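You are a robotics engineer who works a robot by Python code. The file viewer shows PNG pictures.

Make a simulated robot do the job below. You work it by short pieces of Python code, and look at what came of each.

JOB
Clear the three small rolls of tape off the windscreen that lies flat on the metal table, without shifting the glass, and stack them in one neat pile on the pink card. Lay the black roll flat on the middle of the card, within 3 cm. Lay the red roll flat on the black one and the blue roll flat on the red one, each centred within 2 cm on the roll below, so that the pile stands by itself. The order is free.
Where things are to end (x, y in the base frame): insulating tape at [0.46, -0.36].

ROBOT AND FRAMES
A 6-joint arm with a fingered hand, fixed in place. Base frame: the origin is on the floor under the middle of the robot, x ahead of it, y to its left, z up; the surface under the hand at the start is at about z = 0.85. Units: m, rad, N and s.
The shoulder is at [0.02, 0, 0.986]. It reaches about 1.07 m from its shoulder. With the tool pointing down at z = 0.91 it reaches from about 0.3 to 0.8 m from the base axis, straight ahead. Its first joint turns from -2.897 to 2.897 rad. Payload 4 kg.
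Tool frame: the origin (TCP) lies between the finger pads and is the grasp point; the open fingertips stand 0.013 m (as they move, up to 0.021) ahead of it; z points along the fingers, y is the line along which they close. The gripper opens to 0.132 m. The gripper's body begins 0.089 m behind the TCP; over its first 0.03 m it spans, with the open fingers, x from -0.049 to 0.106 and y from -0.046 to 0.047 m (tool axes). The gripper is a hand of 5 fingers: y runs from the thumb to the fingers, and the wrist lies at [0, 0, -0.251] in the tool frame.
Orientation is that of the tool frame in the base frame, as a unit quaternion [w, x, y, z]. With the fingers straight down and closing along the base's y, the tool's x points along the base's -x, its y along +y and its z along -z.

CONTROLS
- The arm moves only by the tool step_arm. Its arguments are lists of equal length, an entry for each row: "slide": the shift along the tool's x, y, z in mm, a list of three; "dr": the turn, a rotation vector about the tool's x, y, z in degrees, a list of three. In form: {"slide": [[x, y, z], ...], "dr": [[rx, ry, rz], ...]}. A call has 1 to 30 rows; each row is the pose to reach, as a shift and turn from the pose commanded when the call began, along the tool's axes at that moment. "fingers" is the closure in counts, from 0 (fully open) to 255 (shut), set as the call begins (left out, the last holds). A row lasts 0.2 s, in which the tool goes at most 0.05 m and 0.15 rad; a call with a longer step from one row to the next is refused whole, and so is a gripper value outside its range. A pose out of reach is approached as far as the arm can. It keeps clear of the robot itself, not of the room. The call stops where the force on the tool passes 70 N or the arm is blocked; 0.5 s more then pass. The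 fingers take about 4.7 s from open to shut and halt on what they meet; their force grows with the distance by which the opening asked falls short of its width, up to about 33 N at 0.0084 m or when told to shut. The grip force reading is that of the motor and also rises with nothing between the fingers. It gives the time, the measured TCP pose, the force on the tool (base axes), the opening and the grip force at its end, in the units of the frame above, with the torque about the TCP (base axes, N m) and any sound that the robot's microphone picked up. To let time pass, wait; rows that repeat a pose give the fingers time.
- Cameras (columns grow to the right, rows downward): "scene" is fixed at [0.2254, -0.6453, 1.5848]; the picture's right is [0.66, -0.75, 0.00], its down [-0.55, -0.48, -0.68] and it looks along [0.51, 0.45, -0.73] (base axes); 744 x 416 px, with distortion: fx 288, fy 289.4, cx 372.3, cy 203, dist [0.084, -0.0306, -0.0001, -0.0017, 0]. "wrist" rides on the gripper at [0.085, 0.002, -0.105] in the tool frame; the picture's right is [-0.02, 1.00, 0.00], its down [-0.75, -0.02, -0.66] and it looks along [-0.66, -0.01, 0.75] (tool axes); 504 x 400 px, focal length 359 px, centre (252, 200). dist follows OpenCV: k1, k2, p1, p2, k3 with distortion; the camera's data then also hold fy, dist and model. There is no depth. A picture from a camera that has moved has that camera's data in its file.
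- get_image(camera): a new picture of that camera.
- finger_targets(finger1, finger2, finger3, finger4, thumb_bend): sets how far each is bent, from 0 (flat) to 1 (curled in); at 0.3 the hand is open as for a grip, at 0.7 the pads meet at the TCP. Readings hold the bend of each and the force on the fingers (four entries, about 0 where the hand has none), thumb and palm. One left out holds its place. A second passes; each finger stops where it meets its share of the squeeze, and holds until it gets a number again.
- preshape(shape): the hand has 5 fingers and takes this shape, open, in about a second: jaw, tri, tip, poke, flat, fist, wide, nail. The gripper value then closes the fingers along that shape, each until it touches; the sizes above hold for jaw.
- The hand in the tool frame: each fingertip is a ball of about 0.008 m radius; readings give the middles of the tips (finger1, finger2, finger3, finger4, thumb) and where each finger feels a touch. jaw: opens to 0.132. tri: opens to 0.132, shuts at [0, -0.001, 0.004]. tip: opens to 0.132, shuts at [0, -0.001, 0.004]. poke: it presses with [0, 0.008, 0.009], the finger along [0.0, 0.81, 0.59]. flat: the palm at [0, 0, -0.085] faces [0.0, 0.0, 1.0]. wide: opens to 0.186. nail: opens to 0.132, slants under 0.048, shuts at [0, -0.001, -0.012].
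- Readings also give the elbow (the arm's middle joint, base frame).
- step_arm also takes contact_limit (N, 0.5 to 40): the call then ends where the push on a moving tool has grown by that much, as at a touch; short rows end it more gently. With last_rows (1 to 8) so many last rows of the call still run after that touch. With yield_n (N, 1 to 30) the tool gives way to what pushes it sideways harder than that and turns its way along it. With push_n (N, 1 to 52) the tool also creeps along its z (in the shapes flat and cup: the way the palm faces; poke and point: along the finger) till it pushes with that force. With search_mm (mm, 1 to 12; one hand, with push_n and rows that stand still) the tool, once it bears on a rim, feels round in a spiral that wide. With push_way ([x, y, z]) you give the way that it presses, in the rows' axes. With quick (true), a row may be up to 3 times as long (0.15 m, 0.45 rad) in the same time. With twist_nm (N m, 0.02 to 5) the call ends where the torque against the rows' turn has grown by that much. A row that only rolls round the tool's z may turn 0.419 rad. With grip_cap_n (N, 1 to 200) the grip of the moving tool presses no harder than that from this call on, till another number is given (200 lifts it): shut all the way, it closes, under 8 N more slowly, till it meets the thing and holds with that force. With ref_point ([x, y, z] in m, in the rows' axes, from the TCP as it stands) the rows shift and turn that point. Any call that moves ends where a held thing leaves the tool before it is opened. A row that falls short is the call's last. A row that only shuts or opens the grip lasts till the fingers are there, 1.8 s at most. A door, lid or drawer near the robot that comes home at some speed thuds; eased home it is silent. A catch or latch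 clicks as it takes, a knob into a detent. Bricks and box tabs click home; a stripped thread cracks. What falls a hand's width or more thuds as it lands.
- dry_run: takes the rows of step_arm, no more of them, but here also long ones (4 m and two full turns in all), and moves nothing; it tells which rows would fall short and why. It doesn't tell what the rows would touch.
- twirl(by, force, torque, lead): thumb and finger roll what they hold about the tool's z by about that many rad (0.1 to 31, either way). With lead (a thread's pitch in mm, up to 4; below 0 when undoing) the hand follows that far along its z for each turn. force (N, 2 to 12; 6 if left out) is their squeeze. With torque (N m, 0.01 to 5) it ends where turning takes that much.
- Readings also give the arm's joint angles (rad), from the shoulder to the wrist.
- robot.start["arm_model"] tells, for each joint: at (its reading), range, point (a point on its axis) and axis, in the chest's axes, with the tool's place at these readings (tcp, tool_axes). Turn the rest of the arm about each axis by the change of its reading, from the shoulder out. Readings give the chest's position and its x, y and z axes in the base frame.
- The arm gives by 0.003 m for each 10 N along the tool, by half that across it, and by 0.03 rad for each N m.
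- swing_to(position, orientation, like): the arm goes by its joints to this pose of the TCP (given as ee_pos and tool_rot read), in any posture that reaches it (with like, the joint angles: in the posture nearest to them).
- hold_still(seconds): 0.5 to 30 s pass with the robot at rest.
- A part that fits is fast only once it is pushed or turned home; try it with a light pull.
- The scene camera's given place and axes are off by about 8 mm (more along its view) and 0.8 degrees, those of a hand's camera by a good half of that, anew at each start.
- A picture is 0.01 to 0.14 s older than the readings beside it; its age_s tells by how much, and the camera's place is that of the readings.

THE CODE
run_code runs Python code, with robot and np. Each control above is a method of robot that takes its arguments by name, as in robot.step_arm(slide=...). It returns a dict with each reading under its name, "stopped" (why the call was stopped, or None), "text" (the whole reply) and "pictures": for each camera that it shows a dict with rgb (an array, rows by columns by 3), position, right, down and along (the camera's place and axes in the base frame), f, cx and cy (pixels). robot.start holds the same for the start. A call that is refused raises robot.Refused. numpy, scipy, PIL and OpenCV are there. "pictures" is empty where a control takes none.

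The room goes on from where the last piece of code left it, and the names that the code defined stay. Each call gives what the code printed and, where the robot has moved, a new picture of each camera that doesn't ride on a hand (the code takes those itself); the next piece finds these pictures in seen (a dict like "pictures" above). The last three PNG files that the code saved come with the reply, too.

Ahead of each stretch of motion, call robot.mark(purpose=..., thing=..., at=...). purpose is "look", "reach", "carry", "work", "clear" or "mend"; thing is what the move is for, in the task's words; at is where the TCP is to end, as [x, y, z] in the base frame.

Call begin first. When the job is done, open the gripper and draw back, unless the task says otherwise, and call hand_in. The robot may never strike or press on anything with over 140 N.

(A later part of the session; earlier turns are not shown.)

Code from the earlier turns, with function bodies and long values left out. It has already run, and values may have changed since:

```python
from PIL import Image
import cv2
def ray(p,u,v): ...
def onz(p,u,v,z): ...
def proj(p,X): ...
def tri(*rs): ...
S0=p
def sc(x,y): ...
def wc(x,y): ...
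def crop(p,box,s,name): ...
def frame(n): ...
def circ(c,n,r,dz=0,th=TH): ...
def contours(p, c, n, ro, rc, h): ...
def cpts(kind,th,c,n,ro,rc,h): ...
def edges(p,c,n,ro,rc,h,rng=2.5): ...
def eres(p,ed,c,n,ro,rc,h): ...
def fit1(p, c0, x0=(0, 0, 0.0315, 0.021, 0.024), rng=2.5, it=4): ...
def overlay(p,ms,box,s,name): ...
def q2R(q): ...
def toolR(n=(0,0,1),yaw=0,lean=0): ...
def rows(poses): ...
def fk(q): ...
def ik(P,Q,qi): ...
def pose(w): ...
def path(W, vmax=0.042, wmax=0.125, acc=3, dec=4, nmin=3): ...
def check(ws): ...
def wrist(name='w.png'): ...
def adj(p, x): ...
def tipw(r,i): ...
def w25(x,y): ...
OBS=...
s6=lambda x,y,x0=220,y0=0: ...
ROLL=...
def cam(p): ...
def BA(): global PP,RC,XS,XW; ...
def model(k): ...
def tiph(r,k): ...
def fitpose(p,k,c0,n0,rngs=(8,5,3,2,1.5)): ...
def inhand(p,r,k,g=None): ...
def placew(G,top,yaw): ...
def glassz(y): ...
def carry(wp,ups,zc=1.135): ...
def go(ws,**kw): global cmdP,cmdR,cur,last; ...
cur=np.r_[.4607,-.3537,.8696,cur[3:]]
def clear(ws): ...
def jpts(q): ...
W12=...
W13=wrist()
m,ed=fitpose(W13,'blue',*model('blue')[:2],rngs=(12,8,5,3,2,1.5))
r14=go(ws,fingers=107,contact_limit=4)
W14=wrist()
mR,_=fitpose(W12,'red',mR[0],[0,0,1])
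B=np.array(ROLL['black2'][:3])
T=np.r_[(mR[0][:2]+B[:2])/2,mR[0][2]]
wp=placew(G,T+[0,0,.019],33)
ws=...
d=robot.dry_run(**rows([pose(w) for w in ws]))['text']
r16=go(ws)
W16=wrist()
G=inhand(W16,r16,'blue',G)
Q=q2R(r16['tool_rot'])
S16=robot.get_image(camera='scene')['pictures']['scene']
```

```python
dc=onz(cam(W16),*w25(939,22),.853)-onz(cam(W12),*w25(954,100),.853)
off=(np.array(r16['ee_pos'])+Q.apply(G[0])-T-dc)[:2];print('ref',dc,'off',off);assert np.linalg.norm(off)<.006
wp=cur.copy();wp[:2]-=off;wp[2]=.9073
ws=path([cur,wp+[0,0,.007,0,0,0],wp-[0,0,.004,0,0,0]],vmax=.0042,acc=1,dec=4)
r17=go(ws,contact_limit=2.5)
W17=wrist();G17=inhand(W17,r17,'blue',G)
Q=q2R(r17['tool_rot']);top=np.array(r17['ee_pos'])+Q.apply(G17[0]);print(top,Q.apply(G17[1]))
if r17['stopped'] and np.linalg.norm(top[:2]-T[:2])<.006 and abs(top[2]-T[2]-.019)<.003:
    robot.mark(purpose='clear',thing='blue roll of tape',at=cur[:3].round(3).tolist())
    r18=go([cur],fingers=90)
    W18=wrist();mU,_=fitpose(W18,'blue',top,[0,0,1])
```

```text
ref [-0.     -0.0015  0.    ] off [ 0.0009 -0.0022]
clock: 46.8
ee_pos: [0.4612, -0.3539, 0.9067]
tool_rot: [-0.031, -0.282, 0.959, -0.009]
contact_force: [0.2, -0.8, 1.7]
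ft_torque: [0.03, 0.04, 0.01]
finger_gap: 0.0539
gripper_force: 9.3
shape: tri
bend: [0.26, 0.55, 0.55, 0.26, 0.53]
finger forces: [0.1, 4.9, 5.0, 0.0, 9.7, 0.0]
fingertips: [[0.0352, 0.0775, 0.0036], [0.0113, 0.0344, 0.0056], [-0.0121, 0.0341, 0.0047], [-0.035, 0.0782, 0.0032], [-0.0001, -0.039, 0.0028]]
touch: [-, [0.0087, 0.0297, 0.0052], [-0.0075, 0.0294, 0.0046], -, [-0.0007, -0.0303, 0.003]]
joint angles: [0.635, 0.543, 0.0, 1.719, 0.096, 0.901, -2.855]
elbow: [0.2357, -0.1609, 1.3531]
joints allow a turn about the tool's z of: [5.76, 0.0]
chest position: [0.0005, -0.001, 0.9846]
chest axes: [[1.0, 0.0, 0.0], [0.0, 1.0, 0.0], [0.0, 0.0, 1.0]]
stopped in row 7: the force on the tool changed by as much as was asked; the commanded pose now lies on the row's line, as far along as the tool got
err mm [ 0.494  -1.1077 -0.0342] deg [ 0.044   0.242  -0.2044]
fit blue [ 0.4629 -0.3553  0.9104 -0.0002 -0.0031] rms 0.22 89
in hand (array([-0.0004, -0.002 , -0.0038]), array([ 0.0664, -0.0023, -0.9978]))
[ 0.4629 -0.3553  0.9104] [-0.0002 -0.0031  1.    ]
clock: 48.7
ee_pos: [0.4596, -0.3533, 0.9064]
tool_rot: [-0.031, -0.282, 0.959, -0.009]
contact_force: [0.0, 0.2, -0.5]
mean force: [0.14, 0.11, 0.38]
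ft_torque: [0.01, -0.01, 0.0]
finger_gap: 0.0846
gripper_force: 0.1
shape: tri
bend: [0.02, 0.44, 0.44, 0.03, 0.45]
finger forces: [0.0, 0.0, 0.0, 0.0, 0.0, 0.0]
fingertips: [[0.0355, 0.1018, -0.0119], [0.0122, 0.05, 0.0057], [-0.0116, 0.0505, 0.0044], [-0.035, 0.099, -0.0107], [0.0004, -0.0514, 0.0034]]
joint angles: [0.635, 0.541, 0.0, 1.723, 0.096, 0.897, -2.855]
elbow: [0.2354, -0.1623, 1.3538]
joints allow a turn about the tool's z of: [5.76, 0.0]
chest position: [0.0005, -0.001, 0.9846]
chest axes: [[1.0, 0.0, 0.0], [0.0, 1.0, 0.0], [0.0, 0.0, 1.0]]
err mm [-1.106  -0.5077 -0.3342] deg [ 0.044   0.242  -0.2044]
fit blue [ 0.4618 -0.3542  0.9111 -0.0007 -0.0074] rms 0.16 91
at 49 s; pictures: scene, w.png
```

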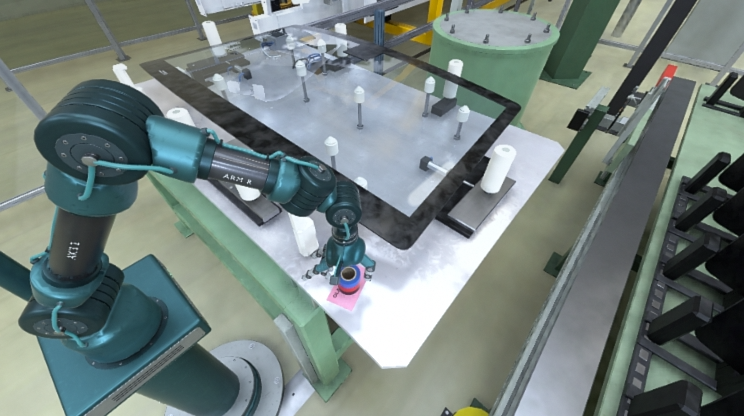

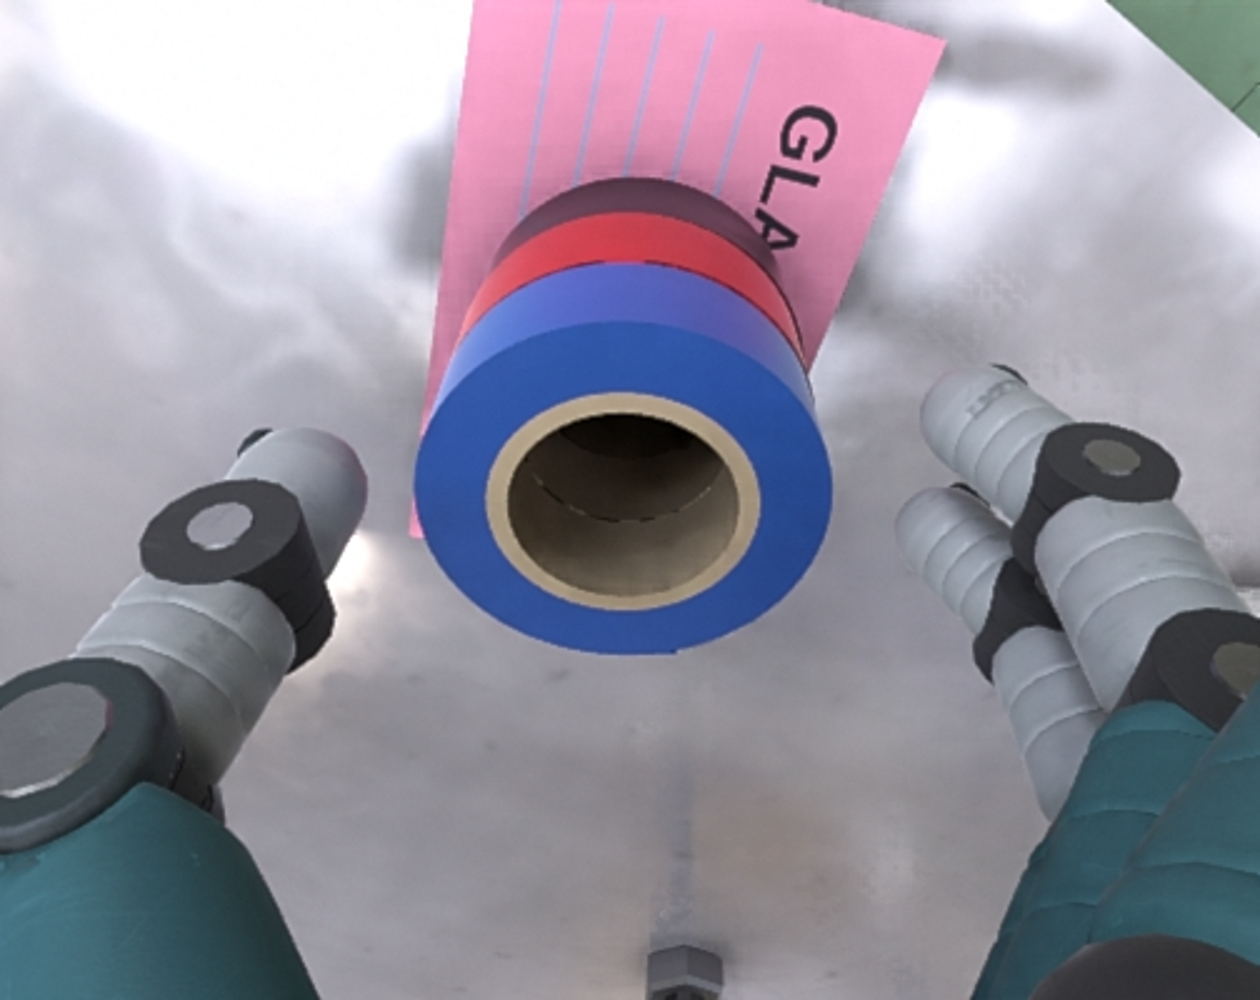

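```python
ws=path([cur,cur+[0,0,.08,0,0,0],[.455,-.36,1.05,33,0,0],[.45,-.362,1.12,33,0,0]])
d=robot.dry_run(**rows([pose(w) for w in ws]))['text'];assert d.startswith('every row'),d
clear(ws)
robot.mark(purpose='clear',thing='pile of tape rolls',at=ws[-1][:3].round(3).tolist())
r19=go(ws,fingers=0)
W19=wrist();S19=robot.get_image(camera='scene')['pictures']['scene']
im=Image.new('RGB',(1400,1300))
for i,p_ in enumerate((S0,S19)): im.paste(Image.fromarray(p_['rgb']).crop((310,60,550,330)).resize((700,788),Image.BICUBIC),(700*i,0))
im.crop((0,0,1400,788)).save('a.png')
for nm,(x,y) in {'near corner':(403,240),'far corner':(512,108)}.items():
    a,b=[cv2.cvtColor(p_['rgb'],cv2.COLOR_RGB2GRAY)[y-16:y+16,x-16:x+16].astype(np.float32) for p_ in (S0,S19)]
    print(nm,cv2.phaseCorrelate(a,b,cv2.createHanningWindow((32,32),cv2.CV_32F)))
try: fitpose(W19,'blue',mU[0],[0,0,1],rngs=(4,3,2))
except Exception as e: print(e)
```

```text
[[0.031 0.031 0.032 0.034 0.036 0.038 0.047 0.057 0.059]
 [0.286 0.286 0.287 0.289 0.291 0.294 0.297 0.299 0.3  ]
 [0.033 0.043 0.064 0.069 0.085 0.104 0.121 0.133 0.137]]
clock: 50.9
ee_pos: [0.4492, -0.3627, 1.1197]
tool_rot: [-0.002, -0.285, 0.959, 0.001]
contact_force: [0.6, 0.1, 0.5]
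ft_torque: [0.01, -0.01, -0.03]
finger_gap: 0.1321
gripper_force: 0.1
shape: tri
bend: [0.02, 0.3, 0.3, 0.0, 0.27]
finger forces: [0.0, 0.0, 0.0, 0.1, 0.0, 0.1]
fingertips: [[0.0355, 0.1018, -0.0119], [0.0121, 0.0738, 0.0055], [-0.0117, 0.0744, 0.0047], [-0.0353, 0.1032, -0.0125], [0.0005, -0.0769, 0.0028]]
joint angles: [0.698, 0.374, 0.0, 1.374, 0.014, 1.398, -2.859]
elbow: [0.1757, -0.1309, 1.3952]
joints allow a turn about the tool's z of: [5.76, -0.175]
chest position: [0.0005, -0.001, 0.9846]
chest axes: [[1.0, 0.0, 0.0], [0.0, 1.0, 0.0], [0.0, 0.0, 1.0]]
err mm [-0.8 -0.7 -0.3] deg [0.0448 0.2522 0.1023]
near corner ((0.015566250290202532, 0.07698189935158872), 0.9880087128840387)
far corner ((0.006625162160396769, 0.022437409867507085), 1.0242337272502482)
fit blue [ 0.4617 -0.3532  0.9128 -0.0087 -0.0123] rms 0.19 88
at 51 s; pictures: scene, w.png, a.png
```

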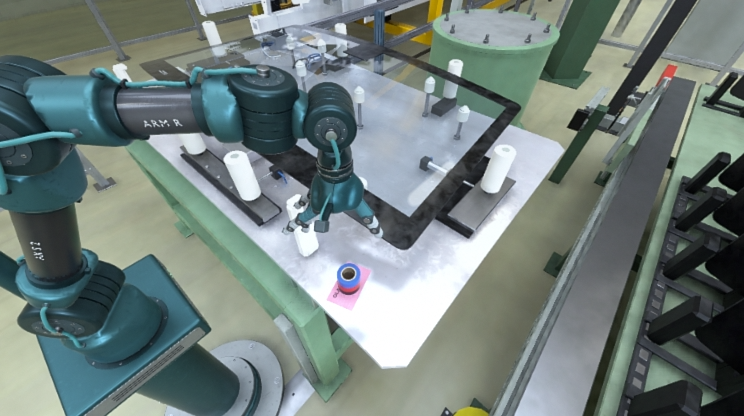

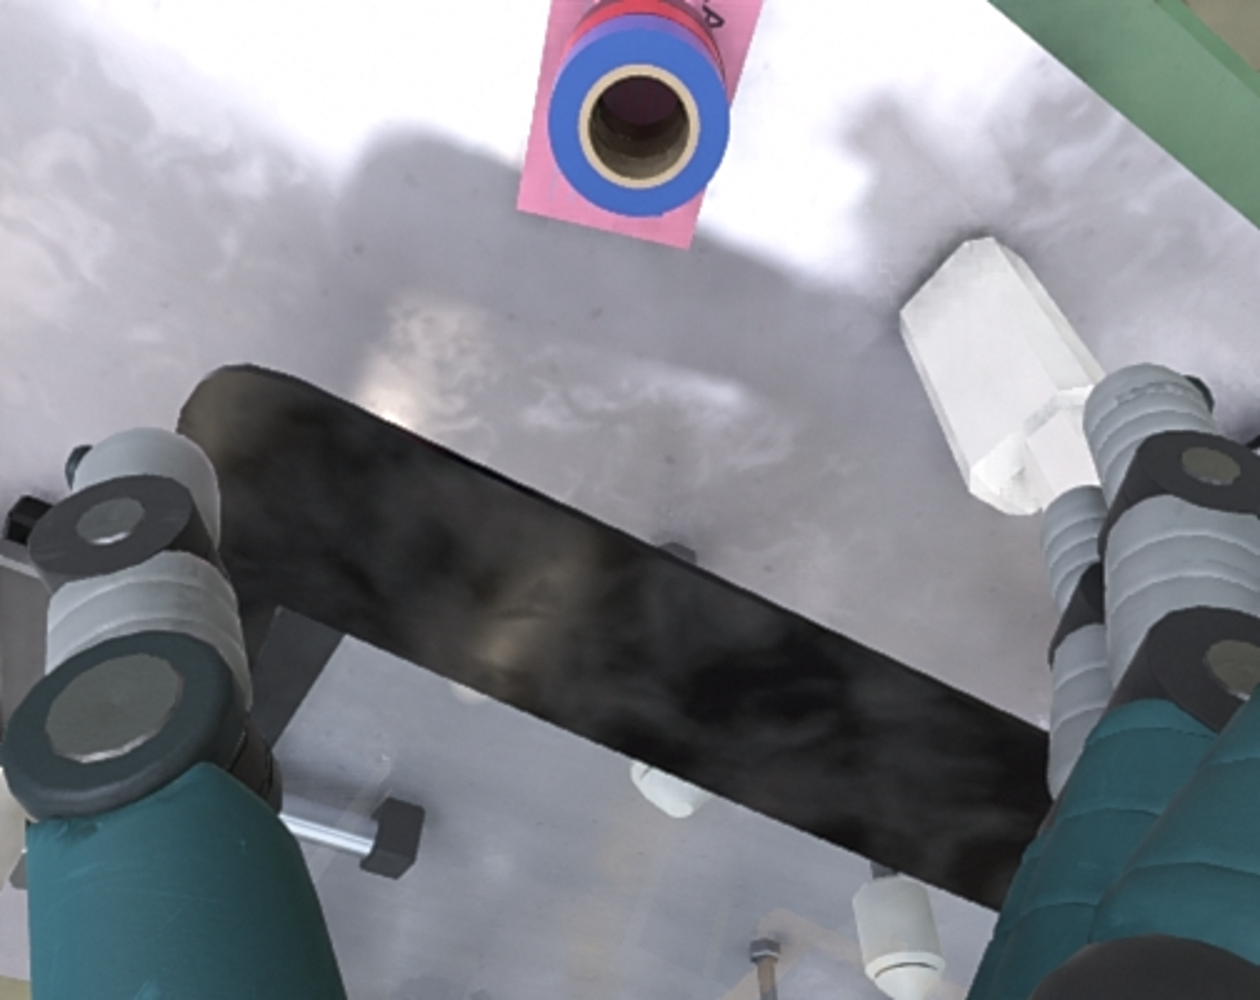

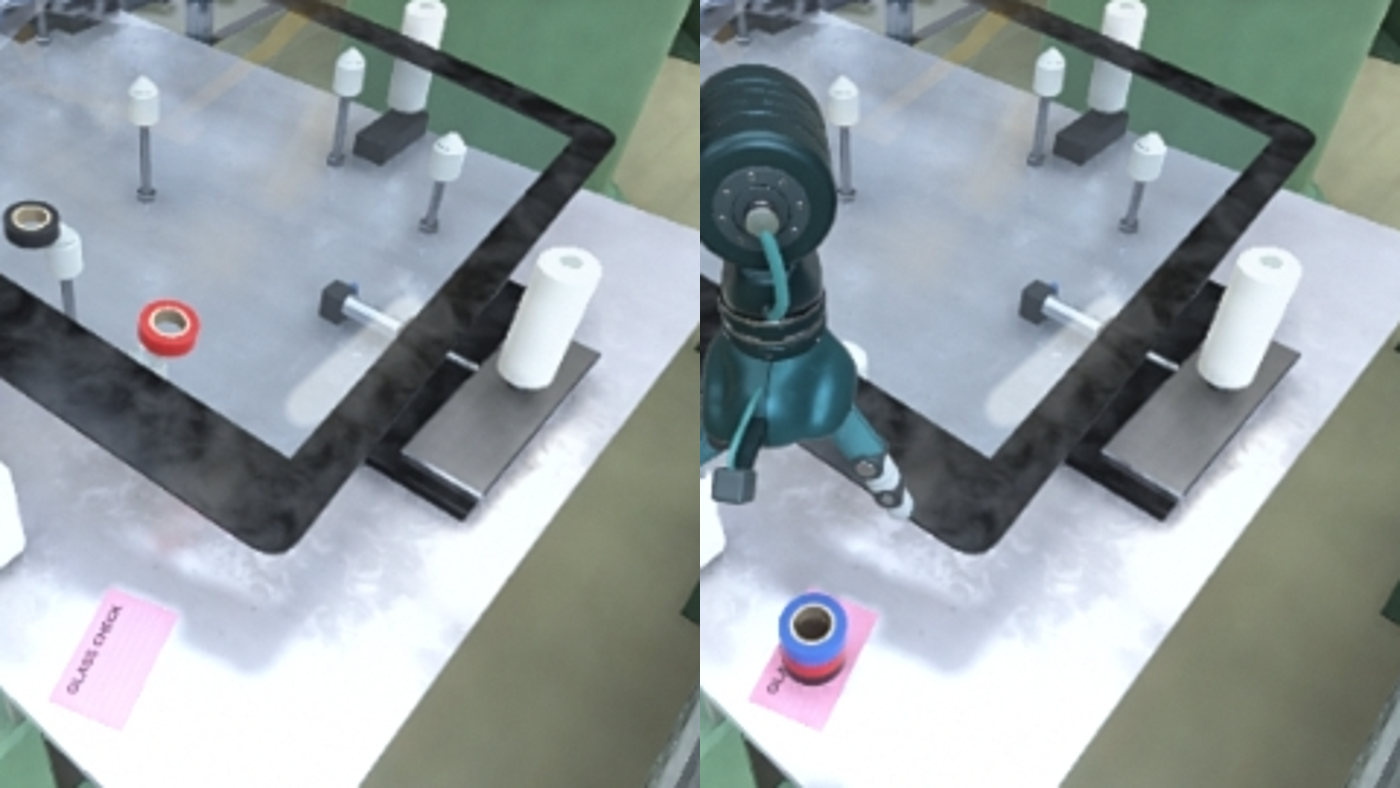

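Request:
hand_in()

```text
Handed in.
```

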